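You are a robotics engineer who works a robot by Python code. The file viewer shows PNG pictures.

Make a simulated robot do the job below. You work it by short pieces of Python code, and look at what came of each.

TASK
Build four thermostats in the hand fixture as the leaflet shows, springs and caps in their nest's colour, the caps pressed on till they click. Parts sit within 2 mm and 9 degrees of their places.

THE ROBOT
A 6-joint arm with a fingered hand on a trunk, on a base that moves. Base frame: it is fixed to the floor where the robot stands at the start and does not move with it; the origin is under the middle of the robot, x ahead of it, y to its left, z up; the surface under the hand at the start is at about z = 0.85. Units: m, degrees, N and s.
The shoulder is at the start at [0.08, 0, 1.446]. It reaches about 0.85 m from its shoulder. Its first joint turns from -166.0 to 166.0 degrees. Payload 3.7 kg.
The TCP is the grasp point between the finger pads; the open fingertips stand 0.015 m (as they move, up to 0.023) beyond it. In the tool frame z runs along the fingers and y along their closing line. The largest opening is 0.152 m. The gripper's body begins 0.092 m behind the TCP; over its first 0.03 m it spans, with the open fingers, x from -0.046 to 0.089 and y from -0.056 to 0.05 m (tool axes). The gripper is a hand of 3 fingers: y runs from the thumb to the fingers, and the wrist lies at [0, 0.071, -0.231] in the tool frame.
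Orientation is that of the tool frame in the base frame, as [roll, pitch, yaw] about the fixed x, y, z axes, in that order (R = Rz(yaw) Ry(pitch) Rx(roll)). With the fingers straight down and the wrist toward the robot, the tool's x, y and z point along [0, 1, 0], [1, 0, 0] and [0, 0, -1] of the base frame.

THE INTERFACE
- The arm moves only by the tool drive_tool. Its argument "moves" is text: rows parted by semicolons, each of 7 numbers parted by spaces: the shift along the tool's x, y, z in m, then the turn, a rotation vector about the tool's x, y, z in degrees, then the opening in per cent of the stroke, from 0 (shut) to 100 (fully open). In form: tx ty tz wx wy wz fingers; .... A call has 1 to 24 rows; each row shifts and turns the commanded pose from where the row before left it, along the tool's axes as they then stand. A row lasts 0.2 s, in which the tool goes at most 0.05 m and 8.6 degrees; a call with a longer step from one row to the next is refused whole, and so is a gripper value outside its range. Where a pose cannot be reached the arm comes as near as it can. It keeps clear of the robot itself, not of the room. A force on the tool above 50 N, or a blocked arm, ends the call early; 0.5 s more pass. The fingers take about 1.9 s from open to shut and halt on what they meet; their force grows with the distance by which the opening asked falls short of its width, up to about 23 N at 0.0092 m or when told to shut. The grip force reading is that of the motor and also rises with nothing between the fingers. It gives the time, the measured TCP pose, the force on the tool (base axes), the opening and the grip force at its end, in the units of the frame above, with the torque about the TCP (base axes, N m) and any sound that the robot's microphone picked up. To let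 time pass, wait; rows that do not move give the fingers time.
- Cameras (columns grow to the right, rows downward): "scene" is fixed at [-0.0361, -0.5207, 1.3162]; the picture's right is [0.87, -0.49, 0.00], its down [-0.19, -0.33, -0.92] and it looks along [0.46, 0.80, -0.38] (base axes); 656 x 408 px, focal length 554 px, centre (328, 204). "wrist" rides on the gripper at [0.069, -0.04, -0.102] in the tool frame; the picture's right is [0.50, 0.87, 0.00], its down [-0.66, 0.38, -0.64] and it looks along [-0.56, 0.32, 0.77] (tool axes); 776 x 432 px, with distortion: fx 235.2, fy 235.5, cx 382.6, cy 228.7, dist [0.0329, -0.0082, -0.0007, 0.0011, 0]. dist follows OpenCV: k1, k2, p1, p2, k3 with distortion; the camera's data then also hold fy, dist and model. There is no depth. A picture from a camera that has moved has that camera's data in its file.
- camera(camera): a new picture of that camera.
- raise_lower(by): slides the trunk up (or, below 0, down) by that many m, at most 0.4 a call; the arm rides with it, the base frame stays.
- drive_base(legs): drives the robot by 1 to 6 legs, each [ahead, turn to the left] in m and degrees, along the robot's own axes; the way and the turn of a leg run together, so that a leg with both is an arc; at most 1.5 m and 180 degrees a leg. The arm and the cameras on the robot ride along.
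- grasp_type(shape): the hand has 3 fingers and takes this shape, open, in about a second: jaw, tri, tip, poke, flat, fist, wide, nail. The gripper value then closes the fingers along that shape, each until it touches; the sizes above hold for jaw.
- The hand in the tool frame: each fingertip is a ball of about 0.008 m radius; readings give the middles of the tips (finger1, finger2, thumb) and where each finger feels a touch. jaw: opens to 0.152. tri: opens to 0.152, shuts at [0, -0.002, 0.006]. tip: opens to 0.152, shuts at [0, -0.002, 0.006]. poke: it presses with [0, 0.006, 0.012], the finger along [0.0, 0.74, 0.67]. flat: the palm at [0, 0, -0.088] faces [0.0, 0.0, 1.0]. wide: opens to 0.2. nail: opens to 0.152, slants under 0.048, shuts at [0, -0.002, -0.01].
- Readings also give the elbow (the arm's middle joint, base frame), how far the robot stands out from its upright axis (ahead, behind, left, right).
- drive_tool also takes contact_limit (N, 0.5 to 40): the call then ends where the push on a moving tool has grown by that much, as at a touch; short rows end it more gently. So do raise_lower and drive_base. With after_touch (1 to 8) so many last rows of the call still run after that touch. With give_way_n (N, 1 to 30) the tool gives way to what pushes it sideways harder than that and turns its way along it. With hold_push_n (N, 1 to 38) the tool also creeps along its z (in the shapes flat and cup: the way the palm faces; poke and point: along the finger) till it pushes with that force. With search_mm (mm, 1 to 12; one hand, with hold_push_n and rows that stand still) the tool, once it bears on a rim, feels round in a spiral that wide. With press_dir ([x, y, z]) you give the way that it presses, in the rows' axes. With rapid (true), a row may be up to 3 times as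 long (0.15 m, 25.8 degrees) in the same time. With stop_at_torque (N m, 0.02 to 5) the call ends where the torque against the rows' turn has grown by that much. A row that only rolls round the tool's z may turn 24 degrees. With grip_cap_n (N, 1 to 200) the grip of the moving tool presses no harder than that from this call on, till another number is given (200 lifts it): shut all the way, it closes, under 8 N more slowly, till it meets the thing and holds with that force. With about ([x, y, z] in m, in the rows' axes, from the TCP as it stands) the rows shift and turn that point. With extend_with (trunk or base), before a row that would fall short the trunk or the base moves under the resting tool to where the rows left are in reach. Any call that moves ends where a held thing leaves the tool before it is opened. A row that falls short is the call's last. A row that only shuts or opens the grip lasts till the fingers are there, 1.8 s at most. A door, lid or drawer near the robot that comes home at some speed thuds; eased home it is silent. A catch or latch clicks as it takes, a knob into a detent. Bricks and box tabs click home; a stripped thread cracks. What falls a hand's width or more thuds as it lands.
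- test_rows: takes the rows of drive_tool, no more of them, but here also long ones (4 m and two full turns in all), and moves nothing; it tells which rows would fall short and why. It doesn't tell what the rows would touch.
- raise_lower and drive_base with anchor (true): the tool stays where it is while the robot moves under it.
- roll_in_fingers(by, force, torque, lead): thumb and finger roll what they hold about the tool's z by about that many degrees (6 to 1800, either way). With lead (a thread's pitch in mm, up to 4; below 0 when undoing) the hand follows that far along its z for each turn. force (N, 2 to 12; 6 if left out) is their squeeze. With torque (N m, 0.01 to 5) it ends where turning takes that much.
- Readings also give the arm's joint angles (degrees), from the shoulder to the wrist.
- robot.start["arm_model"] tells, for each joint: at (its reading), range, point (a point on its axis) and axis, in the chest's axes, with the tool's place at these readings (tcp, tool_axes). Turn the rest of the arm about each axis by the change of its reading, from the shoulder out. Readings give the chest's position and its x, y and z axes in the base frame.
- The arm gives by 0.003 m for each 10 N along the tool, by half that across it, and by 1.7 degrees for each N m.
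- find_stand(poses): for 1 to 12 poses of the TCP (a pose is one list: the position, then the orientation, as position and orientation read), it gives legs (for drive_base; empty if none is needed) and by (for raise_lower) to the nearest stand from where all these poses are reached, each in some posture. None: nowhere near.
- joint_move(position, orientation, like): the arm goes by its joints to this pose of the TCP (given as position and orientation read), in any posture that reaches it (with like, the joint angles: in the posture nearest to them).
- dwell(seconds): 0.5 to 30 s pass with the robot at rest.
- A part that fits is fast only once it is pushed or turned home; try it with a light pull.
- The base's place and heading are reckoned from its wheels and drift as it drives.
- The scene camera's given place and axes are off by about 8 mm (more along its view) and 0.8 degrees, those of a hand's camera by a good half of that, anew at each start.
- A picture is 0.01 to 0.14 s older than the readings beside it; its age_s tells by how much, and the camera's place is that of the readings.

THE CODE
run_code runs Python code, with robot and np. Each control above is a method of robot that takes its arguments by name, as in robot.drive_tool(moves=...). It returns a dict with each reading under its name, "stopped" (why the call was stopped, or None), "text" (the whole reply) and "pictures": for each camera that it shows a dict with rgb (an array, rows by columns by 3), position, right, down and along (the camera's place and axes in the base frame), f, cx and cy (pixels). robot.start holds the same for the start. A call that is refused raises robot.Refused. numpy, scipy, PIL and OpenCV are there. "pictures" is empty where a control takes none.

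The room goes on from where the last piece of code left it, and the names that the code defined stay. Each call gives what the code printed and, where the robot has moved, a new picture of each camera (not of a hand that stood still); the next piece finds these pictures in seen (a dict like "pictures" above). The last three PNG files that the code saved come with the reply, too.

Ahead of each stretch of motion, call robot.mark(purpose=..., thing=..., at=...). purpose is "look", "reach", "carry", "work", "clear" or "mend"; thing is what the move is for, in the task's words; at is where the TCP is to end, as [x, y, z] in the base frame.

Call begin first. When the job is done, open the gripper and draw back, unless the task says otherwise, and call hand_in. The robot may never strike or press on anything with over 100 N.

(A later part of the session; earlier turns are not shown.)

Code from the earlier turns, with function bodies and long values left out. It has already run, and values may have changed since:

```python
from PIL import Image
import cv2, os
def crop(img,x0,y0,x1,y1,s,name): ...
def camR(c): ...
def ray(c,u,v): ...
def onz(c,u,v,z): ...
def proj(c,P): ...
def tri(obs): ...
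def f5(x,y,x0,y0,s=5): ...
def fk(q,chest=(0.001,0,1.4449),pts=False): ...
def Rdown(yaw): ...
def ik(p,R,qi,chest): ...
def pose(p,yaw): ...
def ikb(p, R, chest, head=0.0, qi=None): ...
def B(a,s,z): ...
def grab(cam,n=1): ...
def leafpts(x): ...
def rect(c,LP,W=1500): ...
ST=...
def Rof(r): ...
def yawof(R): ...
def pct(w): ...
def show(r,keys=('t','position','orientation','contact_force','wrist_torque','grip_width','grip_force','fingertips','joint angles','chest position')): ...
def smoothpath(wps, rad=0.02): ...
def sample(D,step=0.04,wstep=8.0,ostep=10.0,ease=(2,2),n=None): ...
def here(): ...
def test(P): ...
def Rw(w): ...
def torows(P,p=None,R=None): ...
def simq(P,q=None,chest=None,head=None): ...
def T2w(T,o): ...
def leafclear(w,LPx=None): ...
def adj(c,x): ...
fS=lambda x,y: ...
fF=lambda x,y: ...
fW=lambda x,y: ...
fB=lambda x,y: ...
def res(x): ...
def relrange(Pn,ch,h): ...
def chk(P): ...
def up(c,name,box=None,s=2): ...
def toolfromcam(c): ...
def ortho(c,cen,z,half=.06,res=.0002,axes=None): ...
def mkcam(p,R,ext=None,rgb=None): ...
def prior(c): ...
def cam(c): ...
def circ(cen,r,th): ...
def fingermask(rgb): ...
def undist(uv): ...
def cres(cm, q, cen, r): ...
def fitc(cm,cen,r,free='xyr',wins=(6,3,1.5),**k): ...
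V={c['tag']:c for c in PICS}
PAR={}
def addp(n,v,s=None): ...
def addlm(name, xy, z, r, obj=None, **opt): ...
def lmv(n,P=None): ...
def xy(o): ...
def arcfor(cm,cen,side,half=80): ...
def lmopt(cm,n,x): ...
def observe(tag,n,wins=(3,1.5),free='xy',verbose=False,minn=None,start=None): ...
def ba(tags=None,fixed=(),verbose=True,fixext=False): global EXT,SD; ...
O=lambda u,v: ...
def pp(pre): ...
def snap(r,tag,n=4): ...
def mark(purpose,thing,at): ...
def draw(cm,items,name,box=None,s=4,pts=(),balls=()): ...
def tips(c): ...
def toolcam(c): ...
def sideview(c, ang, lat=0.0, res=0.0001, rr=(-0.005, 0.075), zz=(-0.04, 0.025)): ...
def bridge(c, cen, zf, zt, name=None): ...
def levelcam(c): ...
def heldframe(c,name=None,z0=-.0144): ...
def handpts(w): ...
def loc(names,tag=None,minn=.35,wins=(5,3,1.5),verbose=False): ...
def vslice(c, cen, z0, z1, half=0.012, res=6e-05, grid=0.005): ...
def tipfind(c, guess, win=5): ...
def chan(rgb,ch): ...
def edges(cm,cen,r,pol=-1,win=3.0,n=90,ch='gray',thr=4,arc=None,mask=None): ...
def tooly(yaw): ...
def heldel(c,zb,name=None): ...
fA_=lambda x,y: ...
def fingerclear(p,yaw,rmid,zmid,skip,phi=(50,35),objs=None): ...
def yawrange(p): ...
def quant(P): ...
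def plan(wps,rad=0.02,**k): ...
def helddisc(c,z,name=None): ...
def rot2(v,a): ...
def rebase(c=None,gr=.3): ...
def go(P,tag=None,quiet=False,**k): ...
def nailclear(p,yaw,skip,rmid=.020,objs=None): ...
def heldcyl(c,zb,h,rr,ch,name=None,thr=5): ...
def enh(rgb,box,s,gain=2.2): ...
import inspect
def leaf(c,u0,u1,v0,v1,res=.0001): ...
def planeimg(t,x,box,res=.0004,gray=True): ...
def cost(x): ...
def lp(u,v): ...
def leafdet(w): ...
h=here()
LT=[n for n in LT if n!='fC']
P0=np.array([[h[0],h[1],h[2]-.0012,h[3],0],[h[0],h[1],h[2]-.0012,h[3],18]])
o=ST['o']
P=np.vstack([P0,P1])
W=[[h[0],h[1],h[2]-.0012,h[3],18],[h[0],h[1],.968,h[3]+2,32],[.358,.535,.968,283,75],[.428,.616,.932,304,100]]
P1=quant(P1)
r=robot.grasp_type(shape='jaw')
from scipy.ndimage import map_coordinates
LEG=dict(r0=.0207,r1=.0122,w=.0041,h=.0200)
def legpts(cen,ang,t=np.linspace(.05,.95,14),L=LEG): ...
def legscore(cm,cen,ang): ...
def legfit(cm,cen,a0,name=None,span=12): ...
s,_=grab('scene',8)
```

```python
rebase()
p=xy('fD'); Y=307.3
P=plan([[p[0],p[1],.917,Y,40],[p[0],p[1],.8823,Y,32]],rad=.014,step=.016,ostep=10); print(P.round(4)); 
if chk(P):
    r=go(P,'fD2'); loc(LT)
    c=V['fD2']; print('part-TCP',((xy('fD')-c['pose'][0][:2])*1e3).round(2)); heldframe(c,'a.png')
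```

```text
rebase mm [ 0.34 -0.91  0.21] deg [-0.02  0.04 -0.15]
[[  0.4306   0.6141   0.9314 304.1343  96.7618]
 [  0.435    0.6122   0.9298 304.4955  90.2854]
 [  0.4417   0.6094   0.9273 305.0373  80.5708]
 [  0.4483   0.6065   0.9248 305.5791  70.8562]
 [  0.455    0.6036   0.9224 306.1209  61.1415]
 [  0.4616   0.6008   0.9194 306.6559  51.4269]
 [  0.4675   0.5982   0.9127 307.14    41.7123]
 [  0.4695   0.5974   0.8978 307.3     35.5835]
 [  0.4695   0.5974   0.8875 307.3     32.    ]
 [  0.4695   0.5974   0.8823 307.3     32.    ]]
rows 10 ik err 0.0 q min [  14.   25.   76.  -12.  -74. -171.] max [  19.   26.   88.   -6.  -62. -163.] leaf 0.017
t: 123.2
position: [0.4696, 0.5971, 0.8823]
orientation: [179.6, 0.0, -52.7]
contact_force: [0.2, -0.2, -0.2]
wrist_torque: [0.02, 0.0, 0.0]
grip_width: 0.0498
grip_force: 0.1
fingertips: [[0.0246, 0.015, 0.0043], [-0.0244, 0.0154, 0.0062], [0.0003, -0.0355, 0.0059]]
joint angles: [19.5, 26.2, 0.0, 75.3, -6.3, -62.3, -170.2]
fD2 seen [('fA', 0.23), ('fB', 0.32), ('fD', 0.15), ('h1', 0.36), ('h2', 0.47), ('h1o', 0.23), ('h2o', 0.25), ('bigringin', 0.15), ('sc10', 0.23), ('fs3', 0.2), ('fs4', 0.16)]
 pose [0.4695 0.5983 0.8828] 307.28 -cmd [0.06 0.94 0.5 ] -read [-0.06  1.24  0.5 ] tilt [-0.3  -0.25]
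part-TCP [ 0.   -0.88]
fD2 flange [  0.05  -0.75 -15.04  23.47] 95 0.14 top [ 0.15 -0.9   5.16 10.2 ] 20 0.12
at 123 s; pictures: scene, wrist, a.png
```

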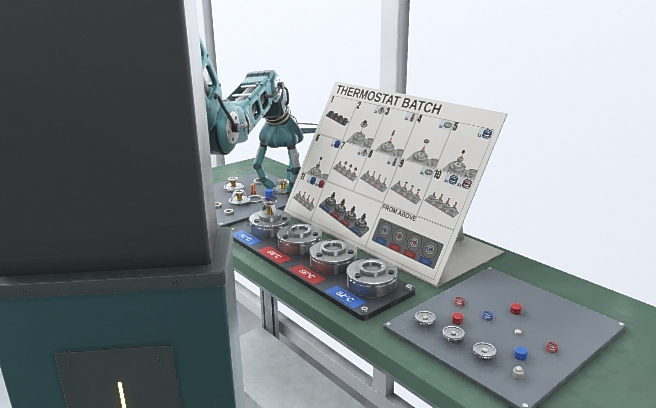

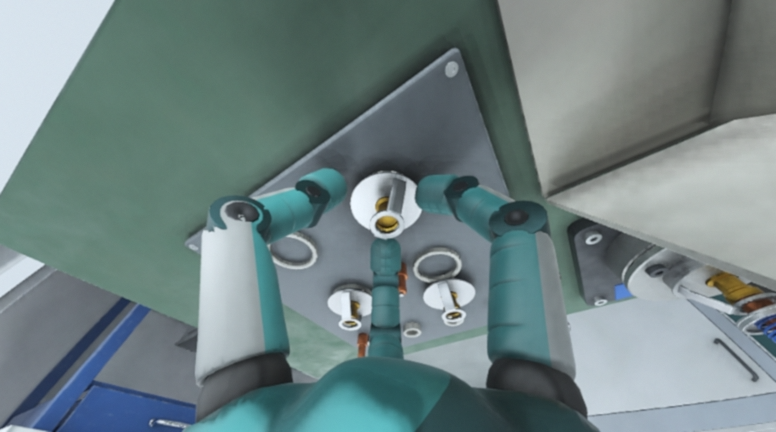

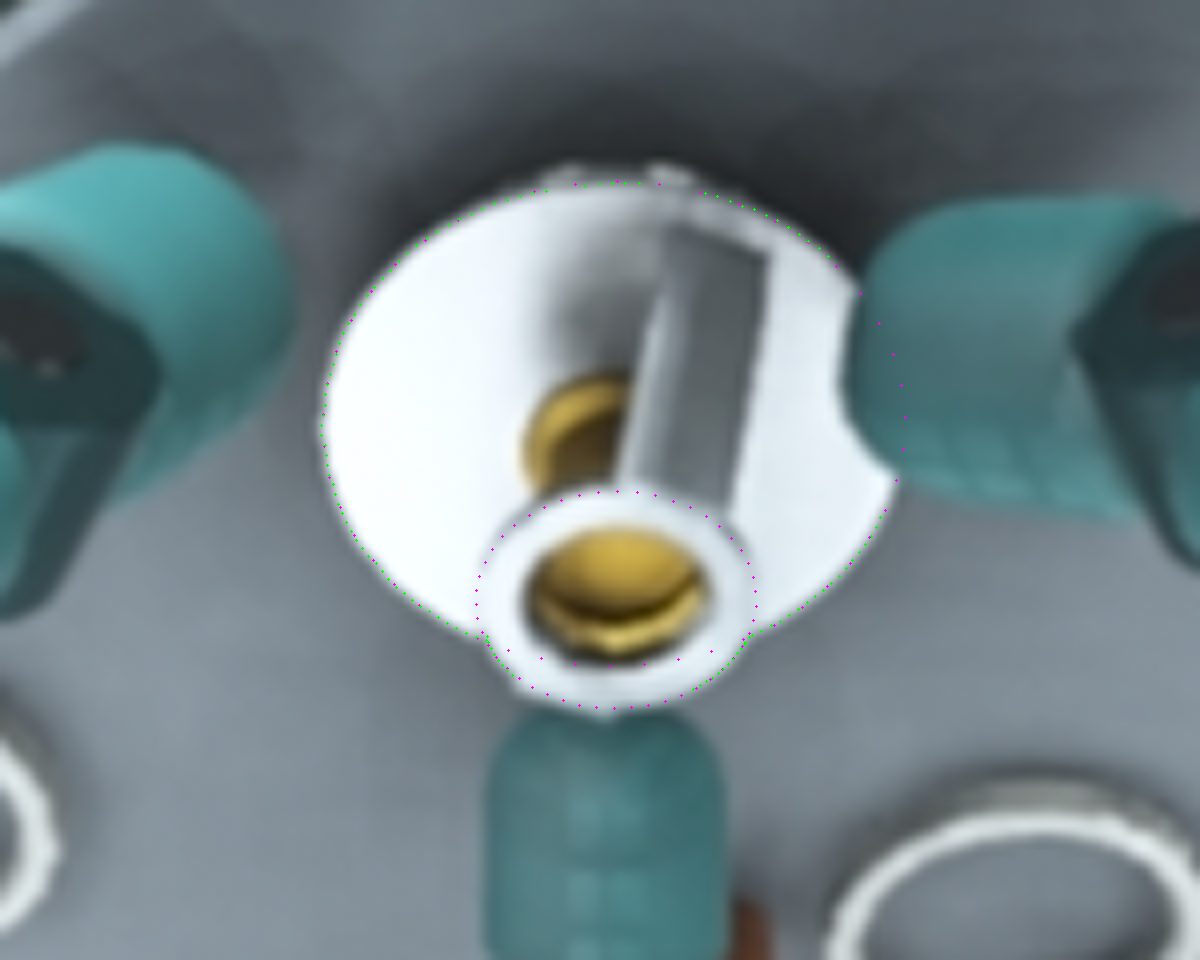

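```python
rebase(); h=here()
w=[h[0],h[1]-.0006,h[2]-.0007,h[3]]
P=np.array([w+[32],w+[0],w+[0],w+[0]])
r=go(P,'fD3',grip_cap_n=7.5)
LT=[n for n in LT if n!='fD']; loc(LT)
c=V['fD3']; x,x2=heldframe(c); print(legfit(levelcam(c),x[:3],-45,'a.png')[:2])
```

```text
rebase mm [0.06 0.94 0.5 ] deg [-0.25  0.3  -0.02]
t: 124.7
position: [0.4699, 0.5965, 0.8825]
orientation: [179.7, 0.2, -52.7]
contact_force: [-0.4, 0.2, 1.8]
mean force: [-0.82, 0.2, 1.94]
wrist_torque: [-0.03, 0.04, 0.01]
grip_width: 0.0291
grip_force: 7.3
fingertips: [[0.0203, 0.0119, 0.0064], [-0.0211, 0.0115, 0.0069], [0.0004, -0.0229, 0.006]]
touch: [[0.0215, 0.0103, 0.0156], [-0.0216, 0.0093, 0.0154], [-0.0021, -0.0238, 0.0154]]
joint angles: [19.7, 26.0, 0.0, 75.5, -6.2, -62.3, -170.3]
fD3 seen [('fA', 0.26), ('fB', 0.24), ('h1', 0.38), ('h2', 0.54), ('h1o', 0.24), ('h2o', 0.23), ('bigringin', 0.12), ('sc10', 0.19), ('fs3', 0.25), ('fs4', 0.11)]
 pose [0.4694 0.597  0.8821] 307.28 -cmd [-0.17 -0.73 -0.  ] -read [-0.53  0.51 -0.4 ] tilt [-0.28 -0.17]
fD3 flange [  0.82   0.47 -14.28  23.47] 61 0.16 top [ 0.92  0.3   5.92 10.2 ] 13 0.11
(np.float64(-44.5), np.float64(3.09))
at 125 s; pictures: scene, wrist, a.png
```

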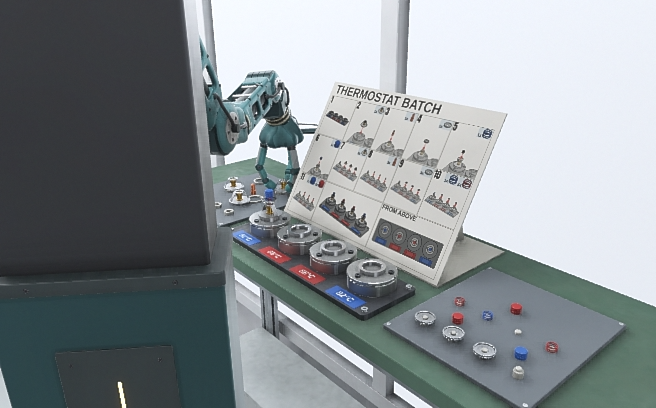

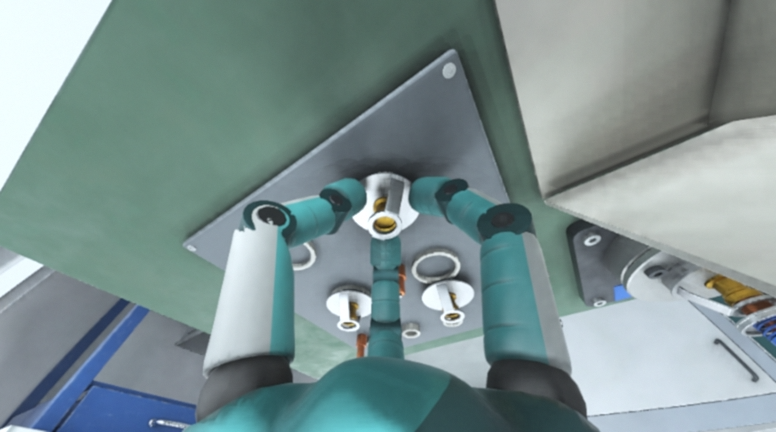

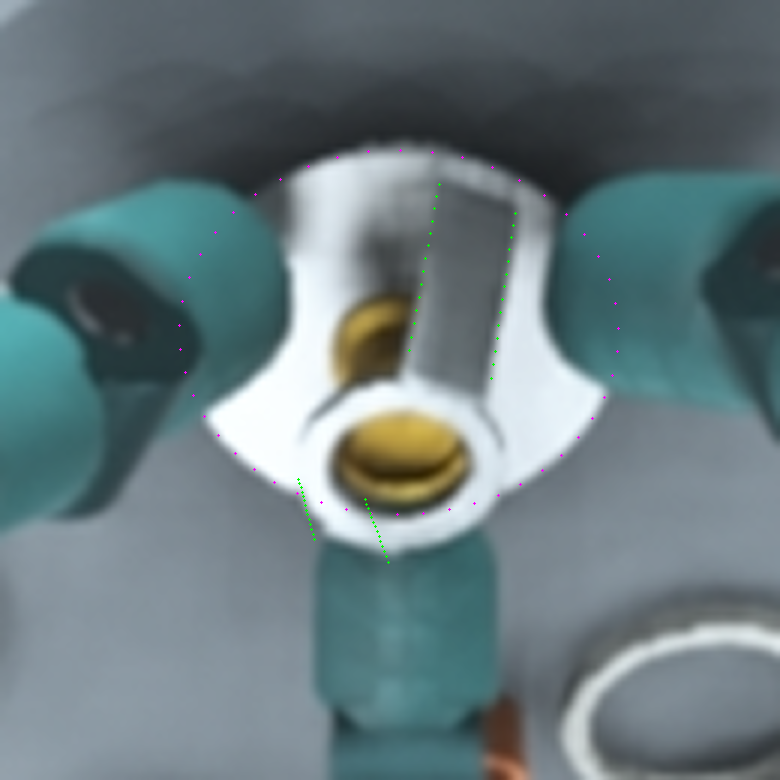

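```python
rebase(); h=here()
mark('carry','frame',np.r_[xy('n2'),.9105])
P=np.array([[h[0],h[1],h[2]+d,h[3],0] for d in (.003,.008,.014,.018)])
r=go(P,'fD4'); loc(LT)
c=V['fD4']; x,x2=heldframe(c); print(legfit(levelcam(c),x[:3],-45,'a.png')[:2])
```

```text
rebase mm [-0.17 -0.73 -0.  ] deg [-0.17  0.28 -0.02]
t: 125.8
position: [0.4698, 0.5969, 0.8997]
orientation: [-179.7, -0.2, -52.9]
contact_force: [0.8, 0.2, -0.7]
wrist_torque: [0.04, 0.02, 0.01]
grip_width: 0.0291
grip_force: 7.9
fingertips: [[0.0203, 0.0119, 0.0064], [-0.0211, 0.0115, 0.0069], [0.0004, -0.0229, 0.006]]
touch: [[0.0207, 0.011, 0.0154], [-0.0215, 0.0085, 0.0153], [-0.0029, -0.0234, 0.0151]]
joint angles: [19.5, 25.9, 0.0, 79.2, -6.5, -65.3, -170.6]
fD4 seen [('fA', 0.23), ('fB', 0.17), ('h1', 0.35), ('h2', 0.33), ('h1o', 0.28), ('h2o', 0.21), ('bigringin', 0.15), ('n1', 0.23), ('sc10', 0.3), ('fs3', 0.21), ('fs4', 0.16)]
 pose [0.4696 0.5972 0.8989] 307.23 -cmd [ 0.23  0.19 -1.16] -read [-0.2   0.31 -0.75] tilt [0.35 0.04]
fD4 flange [  0.68   0.68 -14.62  23.48] 58 0.18 top [ 0.67  0.37  5.58 10.2 ] 16 0.14
(np.float64(-45.0), np.float64(2.75))
at 126 s; pictures: scene, wrist, a.png
```

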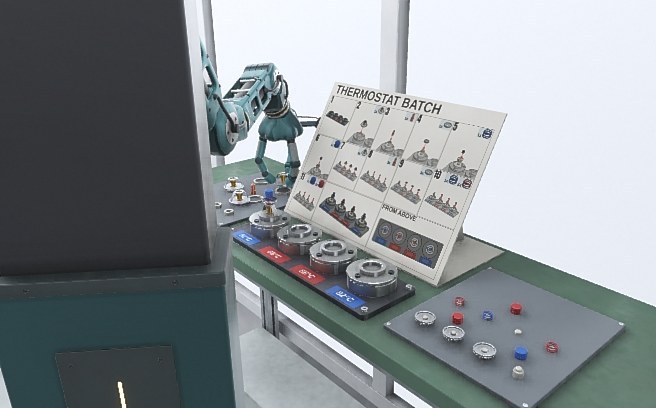

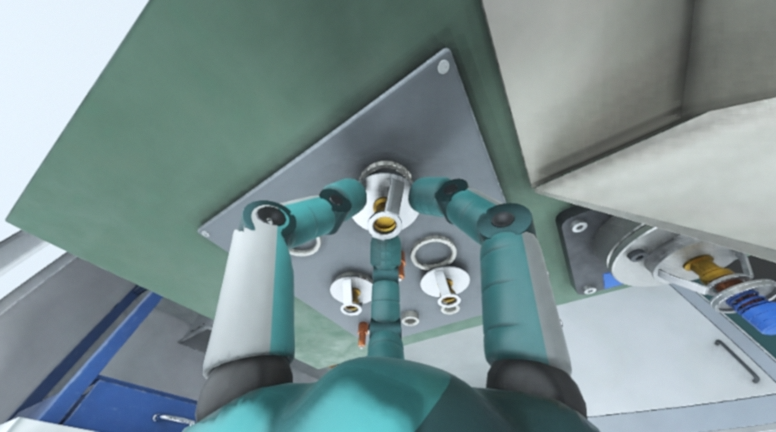

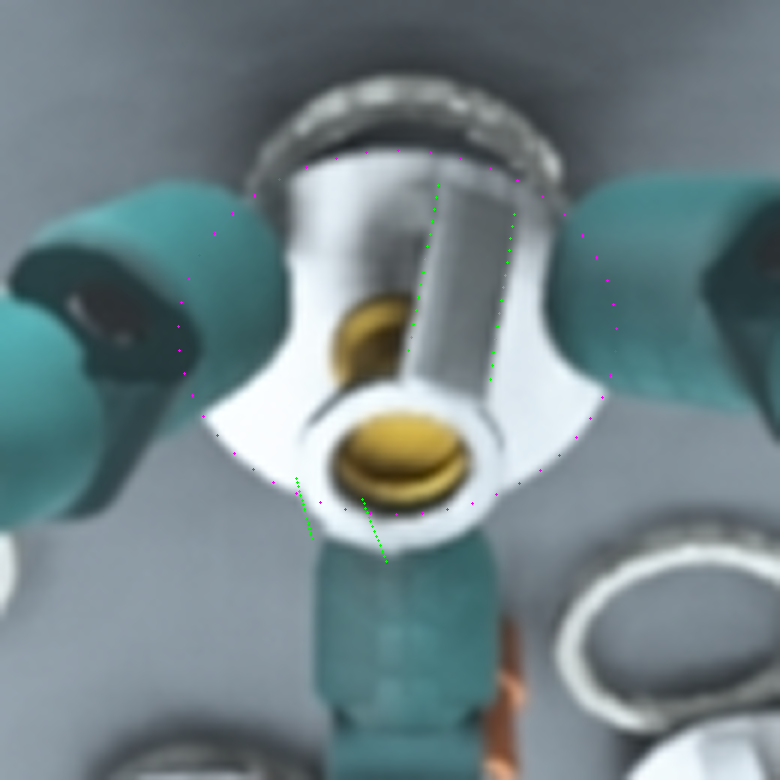

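```python
rebase(); h=here()
Y=yawof(c['pose'][1])%360-34.5
off=rot2(x[:2],-34.5); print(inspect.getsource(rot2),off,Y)
T=xy('n2')-off
P=plan([[.435,.602,.932,303,0],[.362,.535,.984,292,0],[.360,.385,.984,276,0],[T[0],T[1],.955,Y,0],[T[0],T[1],.9235,Y,0]],rad=[.02,.05,.03,.02],step=.032); print(P.round(3))
ok=chk(P); print(ok)
```

```text
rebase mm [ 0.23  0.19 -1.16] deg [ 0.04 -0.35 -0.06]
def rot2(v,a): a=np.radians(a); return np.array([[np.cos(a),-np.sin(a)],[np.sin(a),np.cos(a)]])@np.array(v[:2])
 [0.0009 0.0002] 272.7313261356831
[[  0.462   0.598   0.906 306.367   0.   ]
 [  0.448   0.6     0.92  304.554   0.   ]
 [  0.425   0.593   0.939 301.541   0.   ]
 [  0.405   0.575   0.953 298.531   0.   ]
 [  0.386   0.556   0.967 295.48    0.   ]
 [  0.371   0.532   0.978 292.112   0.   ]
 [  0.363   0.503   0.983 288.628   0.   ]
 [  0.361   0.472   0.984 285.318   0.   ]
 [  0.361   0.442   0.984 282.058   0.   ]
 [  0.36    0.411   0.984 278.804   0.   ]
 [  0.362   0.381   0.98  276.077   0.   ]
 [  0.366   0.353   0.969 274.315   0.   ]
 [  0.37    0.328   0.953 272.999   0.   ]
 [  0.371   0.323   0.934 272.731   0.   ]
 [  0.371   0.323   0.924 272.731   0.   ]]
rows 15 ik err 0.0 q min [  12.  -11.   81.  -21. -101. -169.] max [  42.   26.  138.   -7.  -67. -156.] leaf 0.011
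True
at 126 s; pictures: none, as the robot has not moved
```

```python
P=plan([[.425,.612,.930,304,0],[.358,.540,.984,293,0],[.360,.385,.984,276,0],[T[0],T[1],.955,Y,0],[T[0],T[1],.9235,Y,0]],rad=[.025,.05,.03,.02],step=.032)
print([round(leafclear(w),3) for w in P])
N2L=['n1','n2','n3','sc10','sc11','sc12','sc20','sc21','sc22','sc30','sc31','sc32','ring3','fs3','fs4']
if chk(P) and min(leafclear(w) for w in P)>.017:
    r=go(P,'n2a'); loc(N2L)
    c=V['n2a']; x,x2=heldframe(c); print(legfit(levelcam(c),x[:3],100.5,'a.png')[:2]); print('frame-nest',((c['pose'][0][:2]+x[:2]-xy('n2'))*1e3).round(2))
```

```text
[np.float64(0.021), np.float64(0.018), np.float64(0.022), np.float64(0.031), np.float64(0.055), np.float64(0.08), np.float64(0.084), np.float64(0.085), np.float64(0.089), np.float64(0.094), np.float64(0.096), np.float64(0.091), np.float64(0.083), np.float64(0.073), np.float64(0.067)]
rows 15 ik err 0.0 q min [  11.  -11.   81.  -21. -101. -169.] max [  42.   26.  138.   -7.  -67. -156.] leaf 0.018
t: 129.3
position: [0.371, 0.3238, 0.9245]
orientation: [-180.0, 0.0, -87.5]
contact_force: [0.2, -0.2, 0.3]
wrist_torque: [0.03, -0.01, 0.0]
grip_width: 0.0291
grip_force: 7.4
fingertips: [[0.0203, 0.0119, 0.0064], [-0.0211, 0.0115, 0.0069], [0.0004, -0.0229, 0.006]]
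touch: [[0.0213, 0.0106, 0.016], [-0.0213, 0.0084, 0.0146], [-0.0019, -0.0247, 0.0145]]
joint angles: [42.1, -10.4, 0.0, 132.9, -13.4, -84.5, -162.4]
n2a seen [('n1', 0.54), ('n2', 0.27), ('n3', 0.35), ('sc10', 0.34), ('sc12', 0.33), ('sc22', 0.16), ('sc30', 0.18), ('sc31', 0.26), ('ring3', 0.2), ('fs4', 0.29)]
 pose [0.3715 0.3232 0.9251] 272.57 -cmd [0.52 0.71 1.63] -read [ 0.48 -0.57  0.63] tilt [0.04 0.01]
n2a flange [  0.97   0.11 -14.58  23.48] 53 0.17 top [ 1.02  0.13  5.62 10.2 ] 14 0.19
(np.float64(101.25), np.float64(3.31))
frame-nest [0.57 0.64]
at 129 s; pictures: scene, wrist, a.png
```

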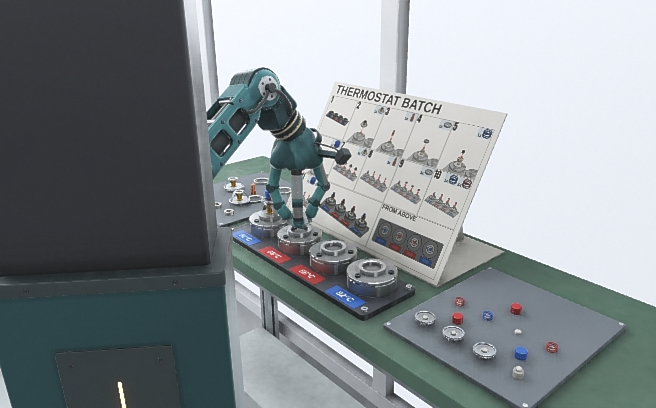

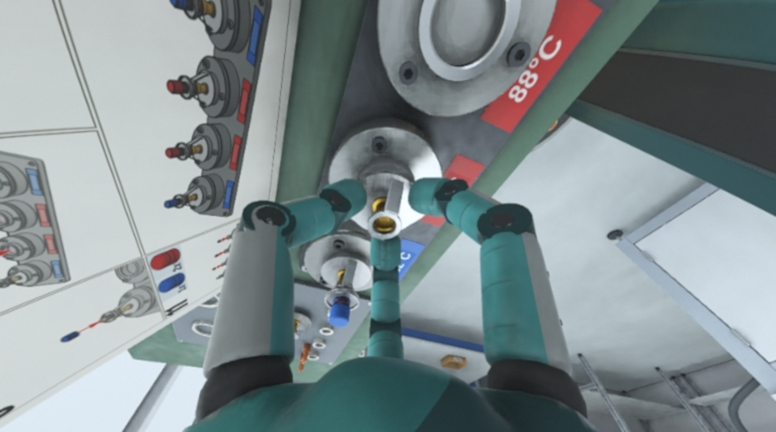

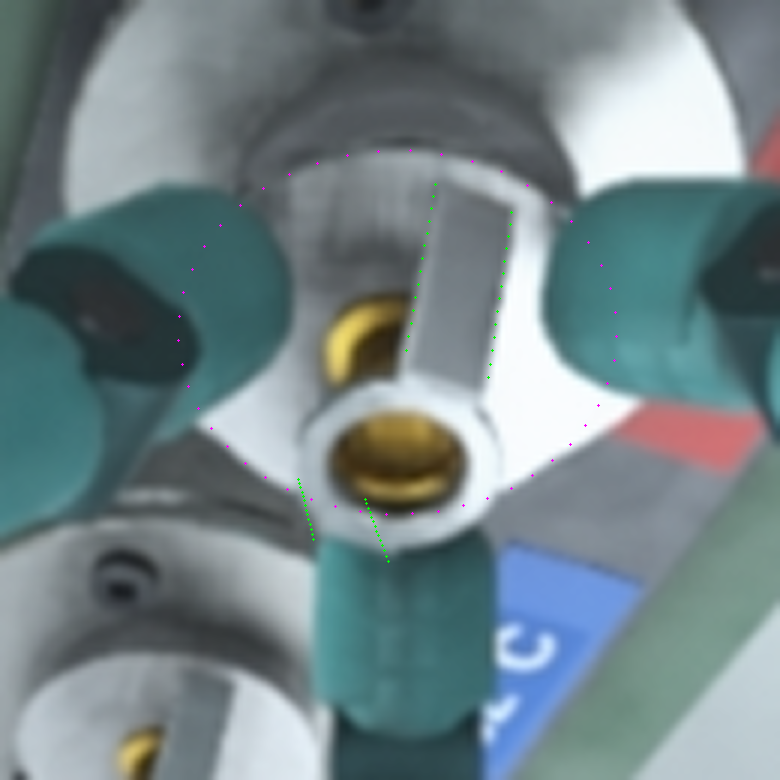

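```python
print('n1 bridge',legfit(cam(c),np.r_[xy('F1'),.896],100.5)[:2])
def lower(dxy,zs,tag,limit,dyaw=0):
    h=here(); P=np.array([[h[0]+dxy[0],h[1]+dxy[1],z,h[3]+dyaw,ST['o']] for z in zs]); return go(P,tag,contact_limit=limit)
rebase()
r=lower((-.0004,-.0005),(.922,.9185,.9155,.913,.911,.9095,.908),'n2b',4)
loc(N2L); c=V['n2b']; x,x2=heldframe(c); print(legfit(levelcam(c),x[:3],100.5,'a.png')[:2]); print('frame-nest',((c['pose'][0][:2]+x[:2]-xy('n2'))*1e3).round(2),'flange z',c['pose'][0][2]+x[2])
```

```text
n1 bridge (np.float64(100.5), np.float64(2.19))
rebase mm [0.52 0.71 1.63] deg [ 0.01 -0.04 -0.16]
t: 131.3
position: [0.3717, 0.3229, 0.9105]
orientation: [-179.9, 0.0, -87.5]
contact_force: [0.3, 0.9, 0.9]
wrist_torque: [0.02, 0.02, 0.04]
grip_width: 0.0292
grip_force: 7.9
fingertips: [[0.0209, 0.0121, 0.006], [-0.0211, 0.0115, 0.0069], [0.0004, -0.0229, 0.006]]
touch: [[0.021, 0.0092, 0.0154], [-0.0208, 0.009, 0.0153], [-0.0017, -0.0253, 0.0149]]
joint angles: [42.2, -11.8, 0.0, 130.5, -13.4, -80.8, -161.6]
stopped in row 7: the force on the tool changed by as much as was asked; the commanded pose now lies on the row's line, as far along as the tool got
n2b seen [('n1', 0.31), ('n2', 0.22), ('n3', 0.34), ('sc10', 0.26), ('sc12', 0.26), ('sc22', 0.19), ('sc30', 0.26), ('sc31', 0.23), ('ring3', 0.12)]
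 pose [0.3707 0.3224 0.91  ] 272.56 -cmd [-0.95 -0.46 -0.48] -read [-0.95 -0.46 -0.48] tilt [0.08 0.  ]
n2b flange [  1.09   0.02 -14.2   23.48] 36 0.16 top [ 1.02 -1.12  6.   10.2 ] 8 0.29
(np.float64(101.25), np.float64(3.39))
frame-nest [-0.03 -0.27] flange z 0.8958136239188338
at 131 s; pictures: scene, wrist, a.png
```

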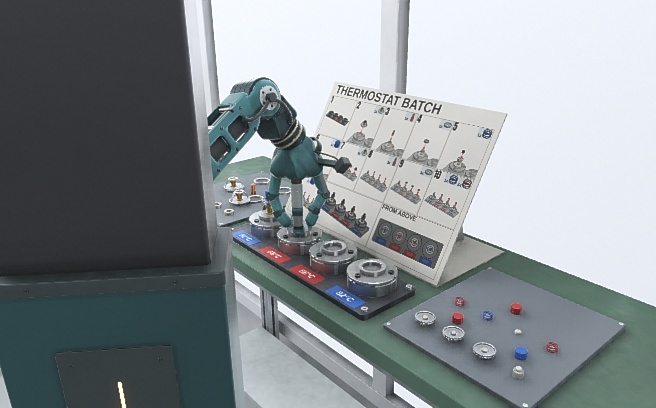

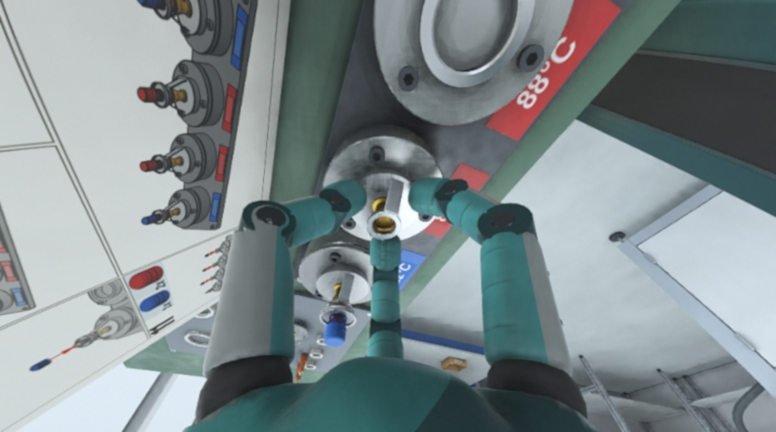

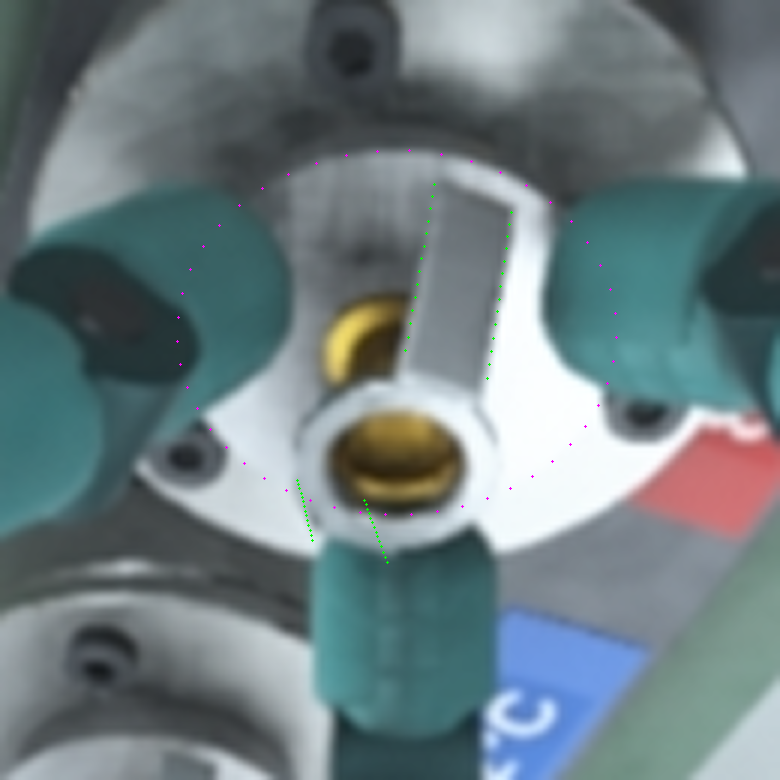

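```python
def leave(thing,o,wps,rad,nxt,at,tag,zc,step=.035,**k):
    # open where the hand stands, then one flowing path: straight up first, then on to the next thing
    h=here(); mark('clear',thing,[h[0],h[1],zc])
    o0=ST['o']; ST['o']=o
    P1=quant(sample(smoothpath([np.r_[h[:4],o]]+list(wps),rad),step=step,**k)); ST['o']=o0
    if not chk(P1) or min(leafclear(w) for w in P1)<.02: print(P1.round(3)); raise RuntimeError('path')
    go(np.array([np.r_[h[:4],o]]),quiet=True)
    mark('reach',nxt,at)
    return go(P1,tag)
rebase(); h=here(); p=xy('fB'); Y=290
r=leave('frame',30,[[h[0],h[1],.974,h[3],30],[.358,.46,.974,280,32],[p[0],p[1],.925,Y,32],[p[0],p[1],.8823,Y,32]],[.035,.05,.025],'frame',np.r_[p,.882],'fB1',.95)
LTB=['fA','fB','h0','h1','h2','h3','h0o','h1o','h2o','h3o','bigringin','cu4p','cu4s']
loc(LTB); c=V['fB1']; x,x2=heldframe(c); print(legfit(levelcam(c),x[:3],-10,'a.png')[:2])
```

```text
rebase mm [-0.95 -0.46 -0.48] deg [ 0.   -0.08 -0.12]
rows 15 ik err 0.0 q min [   2.  -11.   71.  -28.  -99. -164.] max [  42.   29.  139.  -13.  -71. -134.] leaf 0.056
t 132.2 [0.3717, 0.3227, 0.9103] F [0.0, 0.2, -0.2] w 0.0465 0.1 stopped None
t: 135.7
position: [0.3726, 0.6716, 0.8827]
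orientation: [179.9, 0.0, -70.0]
contact_force: [-0.1, 0.2, 0.7]
wrist_torque: [0.0, 0.02, -0.01]
grip_width: 0.0464
grip_force: 0.0
fingertips: [[0.0272, 0.0161, 0.006], [-0.0275, 0.0157, 0.0062], [0.0007, -0.0311, 0.0055]]
joint angles: [1.5, 28.6, 0.0, 71.1, -28.2, -71.0, -133.5]
fB1 seen [('fA', 0.17), ('fB', 0.2), ('h0', 0.18), ('h1', 0.3), ('h2', 0.26), ('h3', 0.27), ('h0o', 0.21), ('h1o', 0.28), ('h2o', 0.23), ('h3o', 0.35), ('bigringin', 0.21), ('cu4p', 0.26), ('cu4s', 0.12)]
 pose [0.3724 0.6714 0.8831] 290.01 -cmd [-2.17  0.1   0.84] -read [-0.2  -0.15  0.44] tilt [-0.1  -0.01]
fB1 flange [  2.21  -0.1  -15.24  23.48] 84 0.2 top [ 2.46 -0.22  4.96 10.2 ] 37 0.24
(np.float64(-9.5), np.float64(2.44))
at 136 s; pictures: scene, wrist, a.png
```

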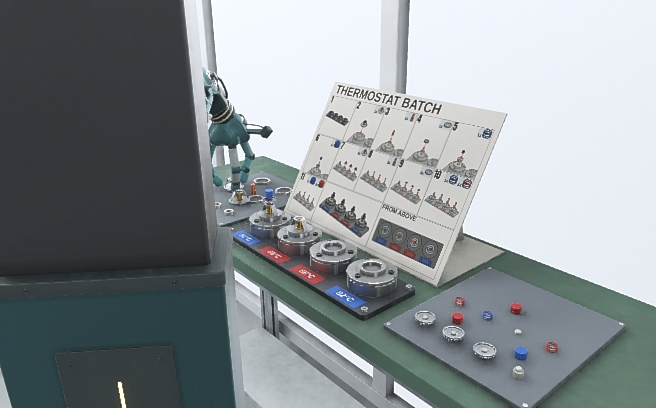

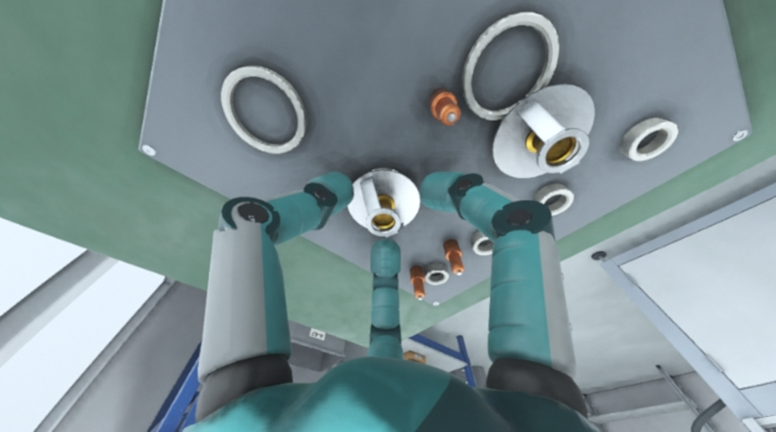

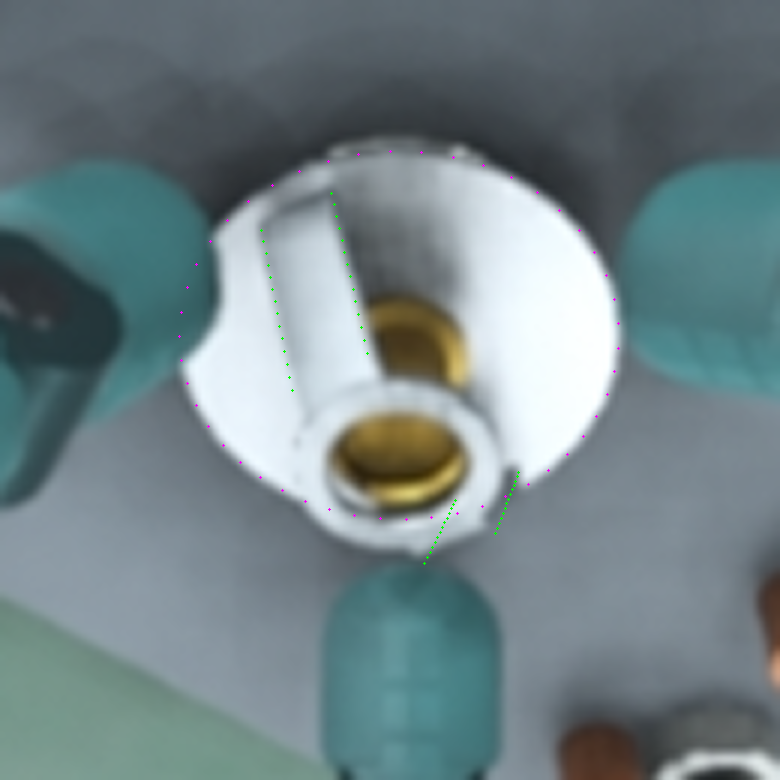

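```python
def gripframe(x,tag,lms,a0,k=.85):
    rebase(); h=here()
    w=[h[0]+k*x[0],h[1]+k*x[1],h[2]+(x[2]+.0143)*.95,h[3]]
    r=go(np.array([w+[h[4]],w+[0],w+[0],w+[0]]),tag,grip_cap_n=7.5)
    loc(lms); c=V[tag]; x,x2=heldframe(c); a=legfit(levelcam(c),x[:3],a0,'a.png')[:2]; print(a); return x,a[0]
LTB.remove('fB')
x,a=gripframe(x,'fB2',LTB,-10)
```

```text
rebase mm [-2.17  0.1   0.84] deg [-0.01  0.1   0.01]
t: 137.3
position: [0.375, 0.672, 0.8828]
orientation: [179.9, 0.1, -70.0]
contact_force: [0.5, 0.2, 0.9]
mean force: [-0.1, -0.03, 1.04]
wrist_torque: [0.01, 0.0, 0.0]
grip_width: 0.0283
grip_force: 7.3
fingertips: [[0.0221, 0.0116, 0.0071], [-0.0212, 0.0119, 0.0067], [0.0001, -0.0217, 0.0065]]
touch: [[0.02, 0.0122, 0.0152], [-0.0204, 0.0104, 0.0154], [-0.0008, -0.023, 0.0153]]
joint angles: [1.8, 28.8, 0.0, 70.6, -28.1, -70.6, -133.6]
fB2 seen [('fA', 0.27), ('h0', 0.24), ('h2', 0.29), ('h3', 0.28), ('h0o', 0.3), ('h2o', 0.21), ('h3o', 0.37), ('bigringin', 0.19), ('cu4p', 0.27), ('cu4s', 0.15)]
 pose [0.3746 0.6716 0.8824] 289.98 -cmd [0.32 0.25 0.17] -read [-0.4  -0.39 -0.38] tilt [-0.06  0.06]
fB2 flange [  0.1   -0.74 -14.5   23.48] 59 0.22 top [ 0.2  -0.98  5.7  10.2 ] 18 0.28
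(np.float64(-13.75), np.float64(1.89))
at 137 s; pictures: scene, wrist, a.png
```

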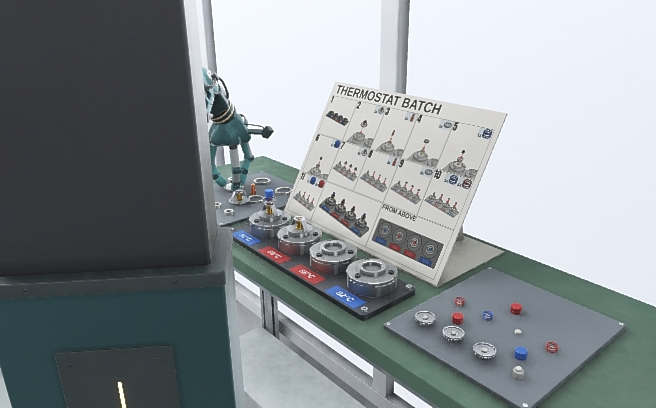

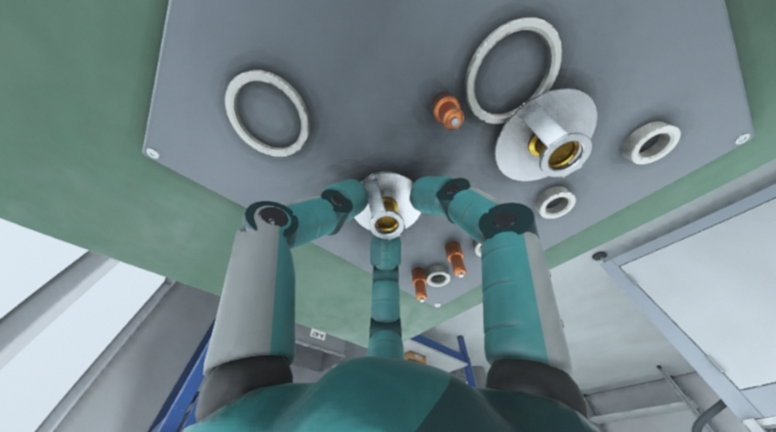

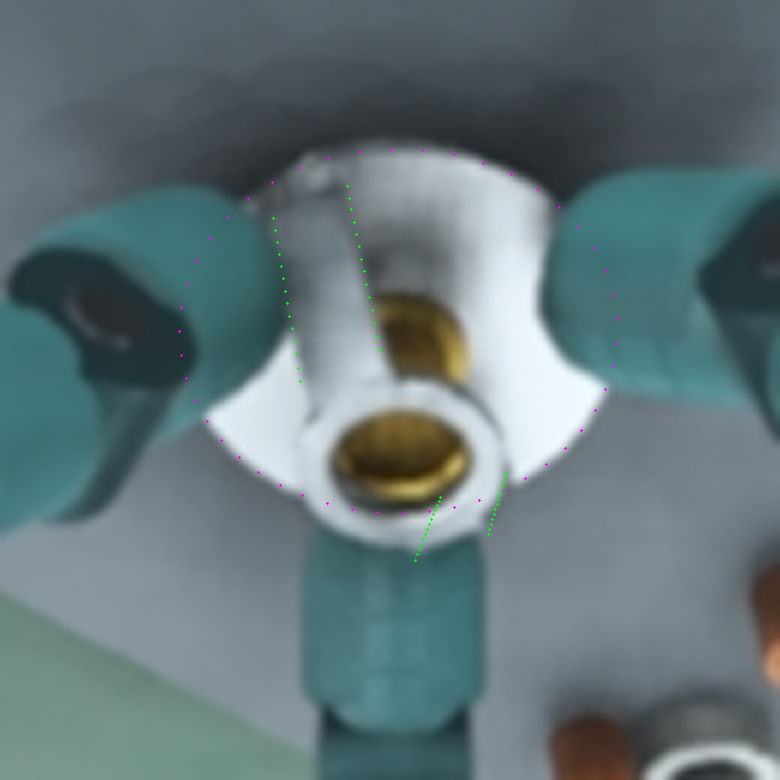

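```python
def carry(thing,at,wps,rad,tag,lift=(.003,.008),step=.032,**k):
    h=here(); mark('carry',thing,at)
    P0=np.array([np.r_[h[:2],h[2]+d,h[3],0] for d in lift])
    P1=sample(smoothpath([P0[-1]]+list(wps),rad),step=step,**k); P=np.vstack([P0,P1])
    if not chk(P) or min(leafclear(w) for w in P)<.02: print(P.round(3)); raise RuntimeError('path')
    return go(P,tag)
rebase(); h=here(); Y=220.4; T=xy('n3')-rot2(x[:2],Y-290)
N3L=['n1','n2','n3','n4','sc10','sc11','sc12','sc20','sc21','sc22','sc30','sc31','sc32','sc40','sc41','sc42','ring4','fs1','fs2','fs3','fs4']
r=carry('frame',np.r_[T,.9105],[[h[0],h[1],.925,h[3],0],[.358,.53,.984,276,0],[.362,.385,.984,254,0],[.378,.29,.962,231,0],[T[0],T[1],.95,Y,0],[T[0],T[1],.9235,Y,0]],[.022,.05,.03,.03,.018],'n3a')
loc(N3L); c=V['n3a']; x,x2=heldframe(c); print(legfit(levelcam(c),x[:3],100.5,'a.png')[:2]); print('frame-nest',((c['pose'][0][:2]+x[:2]-xy('n3'))*1e3).round(2))
```

```text
rebase mm [0.32 0.25 0.17] deg [ 0.06  0.06 -0.02]
rows 20 ik err 0.0 q min [   2.   -5.   71.  -37. -109. -142.] max [  54.   29.  135.  -27.  -71. -132.] leaf 0.073
t: 141.8
position: [0.3918, 0.2283, 0.9219]
orientation: [179.8, -0.1, -139.4]
contact_force: [0.8, 0.0, 0.6]
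wrist_torque: [-0.02, 0.02, -0.01]
grip_width: 0.0277
grip_force: 7.4
fingertips: [[0.0214, 0.0119, 0.0063], [-0.0212, 0.0119, 0.0067], [0.0001, -0.0217, 0.0065]]
touch: [[0.0201, 0.0123, 0.0163], [-0.0208, 0.0081, 0.0165], [-0.0008, -0.0246, 0.0146]]
joint angles: [54.7, -5.0, 0.0, 127.2, -34.3, -98.1, -132.0]
n3a seen [('n1', 0.34), ('n2', 0.32), ('n3', 0.29), ('n4', 0.26), ('sc10', 0.16), ('sc12', 0.24), ('sc21', 0.37), ('sc22', 0.47), ('sc31', 0.19), ('sc40', 0.29), ('ring4', 0.23)]
 pose [0.3922 0.228  0.9223] 220.52 -cmd [ 2.39 -1.81 -1.17] -read [ 0.35 -0.31  0.43] tilt [-0.16  0.08]
n3a flange [ -0.82  -1.24 -13.15  23.48] 37 0.27 top [-1.07 -2.55  7.05 10.2 ] 14 0.2
(np.float64(96.0), np.float64(1.98))
frame-nest [ 2.19 -2.75]
at 142 s; pictures: scene, wrist, a.png
```

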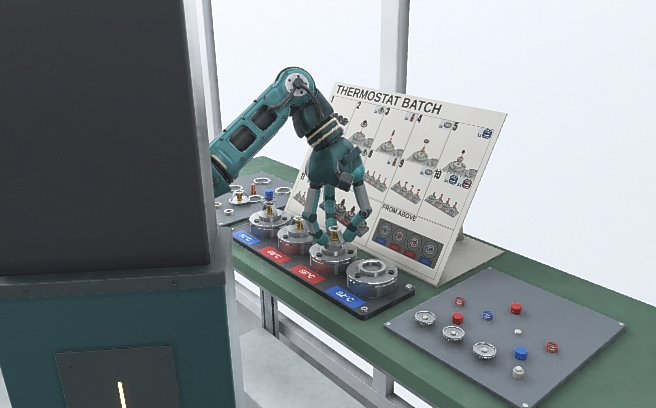

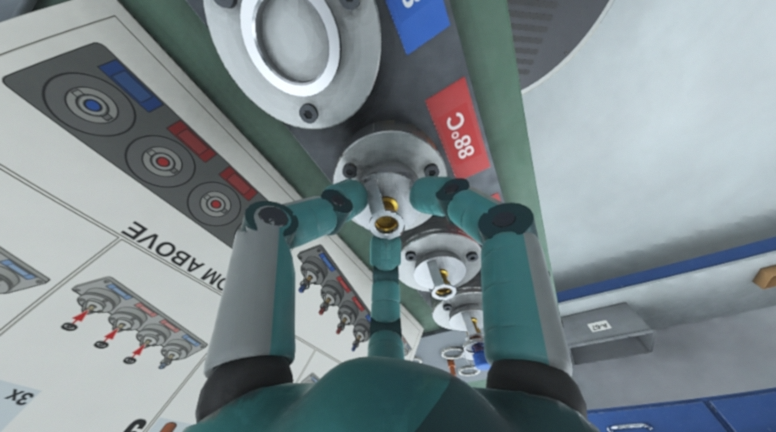

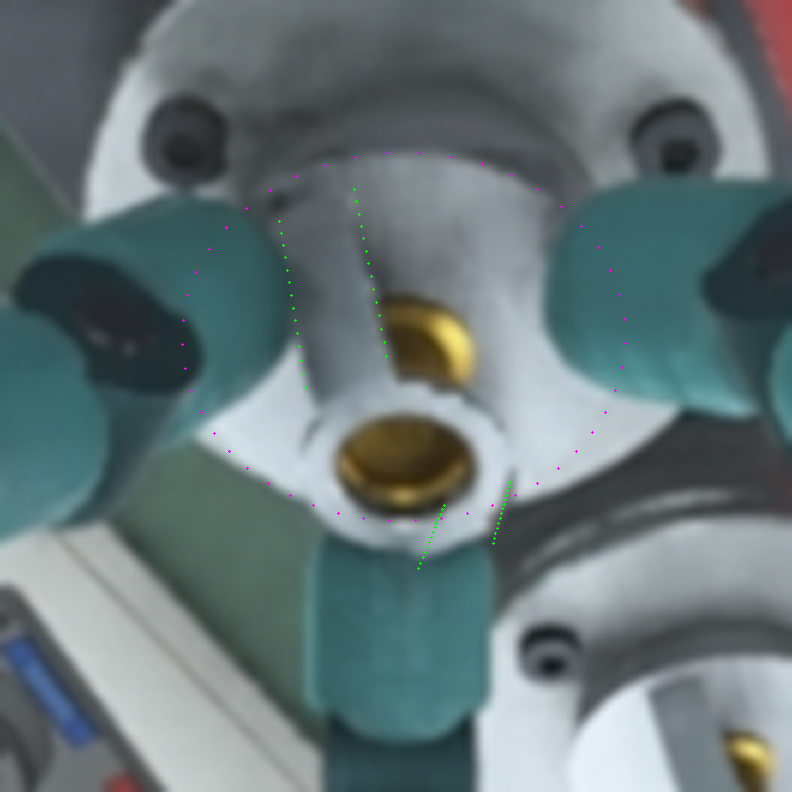

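```python
c['rgb']=grab('wrist',12)[0]['rgb']
ims=[]
for t,xx,a in (('fB1',np.array([2.21,-.1,-15.24])*1e-3,-9.5),('fB2',np.array([.1,-.74,-14.5])*1e-3,-9.5),('n3a',np.r_[rot2([.0001,-.00074],220.52-290),-.0145],101)):
    cm=levelcam(V[t]); u=np.array([np.cos(np.radians(a)),np.sin(np.radians(a)),0])*(1 if t!='n3a' else -1); v=np.array([-u[1],u[0],0])
    # the leg's plane, unrolled
    s,q=np.meshgrid(np.arange(-.012,.012,.00005),np.arange(-.3,1.3,.0025))
    Pn=xx+(LEG['r0']+(LEG['r1']-LEG['r0'])*q.reshape(-1,1))*u+s.reshape(-1,1)*v+q.reshape(-1,1)*LEG['h']*np.array([0,0,1.])
    m=proj(cm,Pn).reshape(*s.shape,2).astype(np.float32); im=cv2.remap(cm['rgb'],m[...,0],m[...,1],cv2.INTER_CUBIC)
    im=np.clip((im.astype(float)-60)*1.5,0,255).astype(np.uint8)
    for k in (-.0041,0,.0041): im[::8,int((k+.012)/.00005)]=(255,0,0)
    im[120,::6]=(255,255,0); ims.append(im)
Image.fromarray(np.hstack(ims)).save('a.png')
Image.fromarray(np.hstack([enh(V[t]['rgb'],(345,160,425,250),8,1.1) for t in ('fB2','n3a')])).save('b.png')
for t in ('fD4','n2a','fB1','fB2','n3a'):
    cm=levelcam(V[t]); xx,E,e=fitc(cm,np.array([0,0,.0057 if t!='fB1' else .005]),.0068,free='xyr',wins=(3,1.5),ch='brass',thr=5,n=40); print(t,(xx*1e3).round(2),len(E),round(e,2),'in tool',(Rdown(yawof(V[t]['pose'][1])).T@np.r_[xx[:2],0]*1e3).round(2))
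```

```text
fD4 [ 1.71 -0.43  5.7   5.76] 35 0.38 in tool [ 1.38 -1.1  -0.  ]
n2a [ 1.65 -1.13  5.7   5.68] 33 0.3 in tool [ 1.2 -1.6 -0. ]
fB1 [ 2.8  -0.62  5.    6.38] 23 0.21 in tool [ 1.54 -2.42 -0.  ]
fB2 [ 0.84 -1.59  5.7   5.95] 22 0.28 in tool [ 1.78 -0.25 -0.  ]
n3a [-1.19 -2.05  5.7   5.71] 27 0.31 in tool [ 2.24 -0.79 -0.  ]
at 142 s; pictures: a.png, b.png
```

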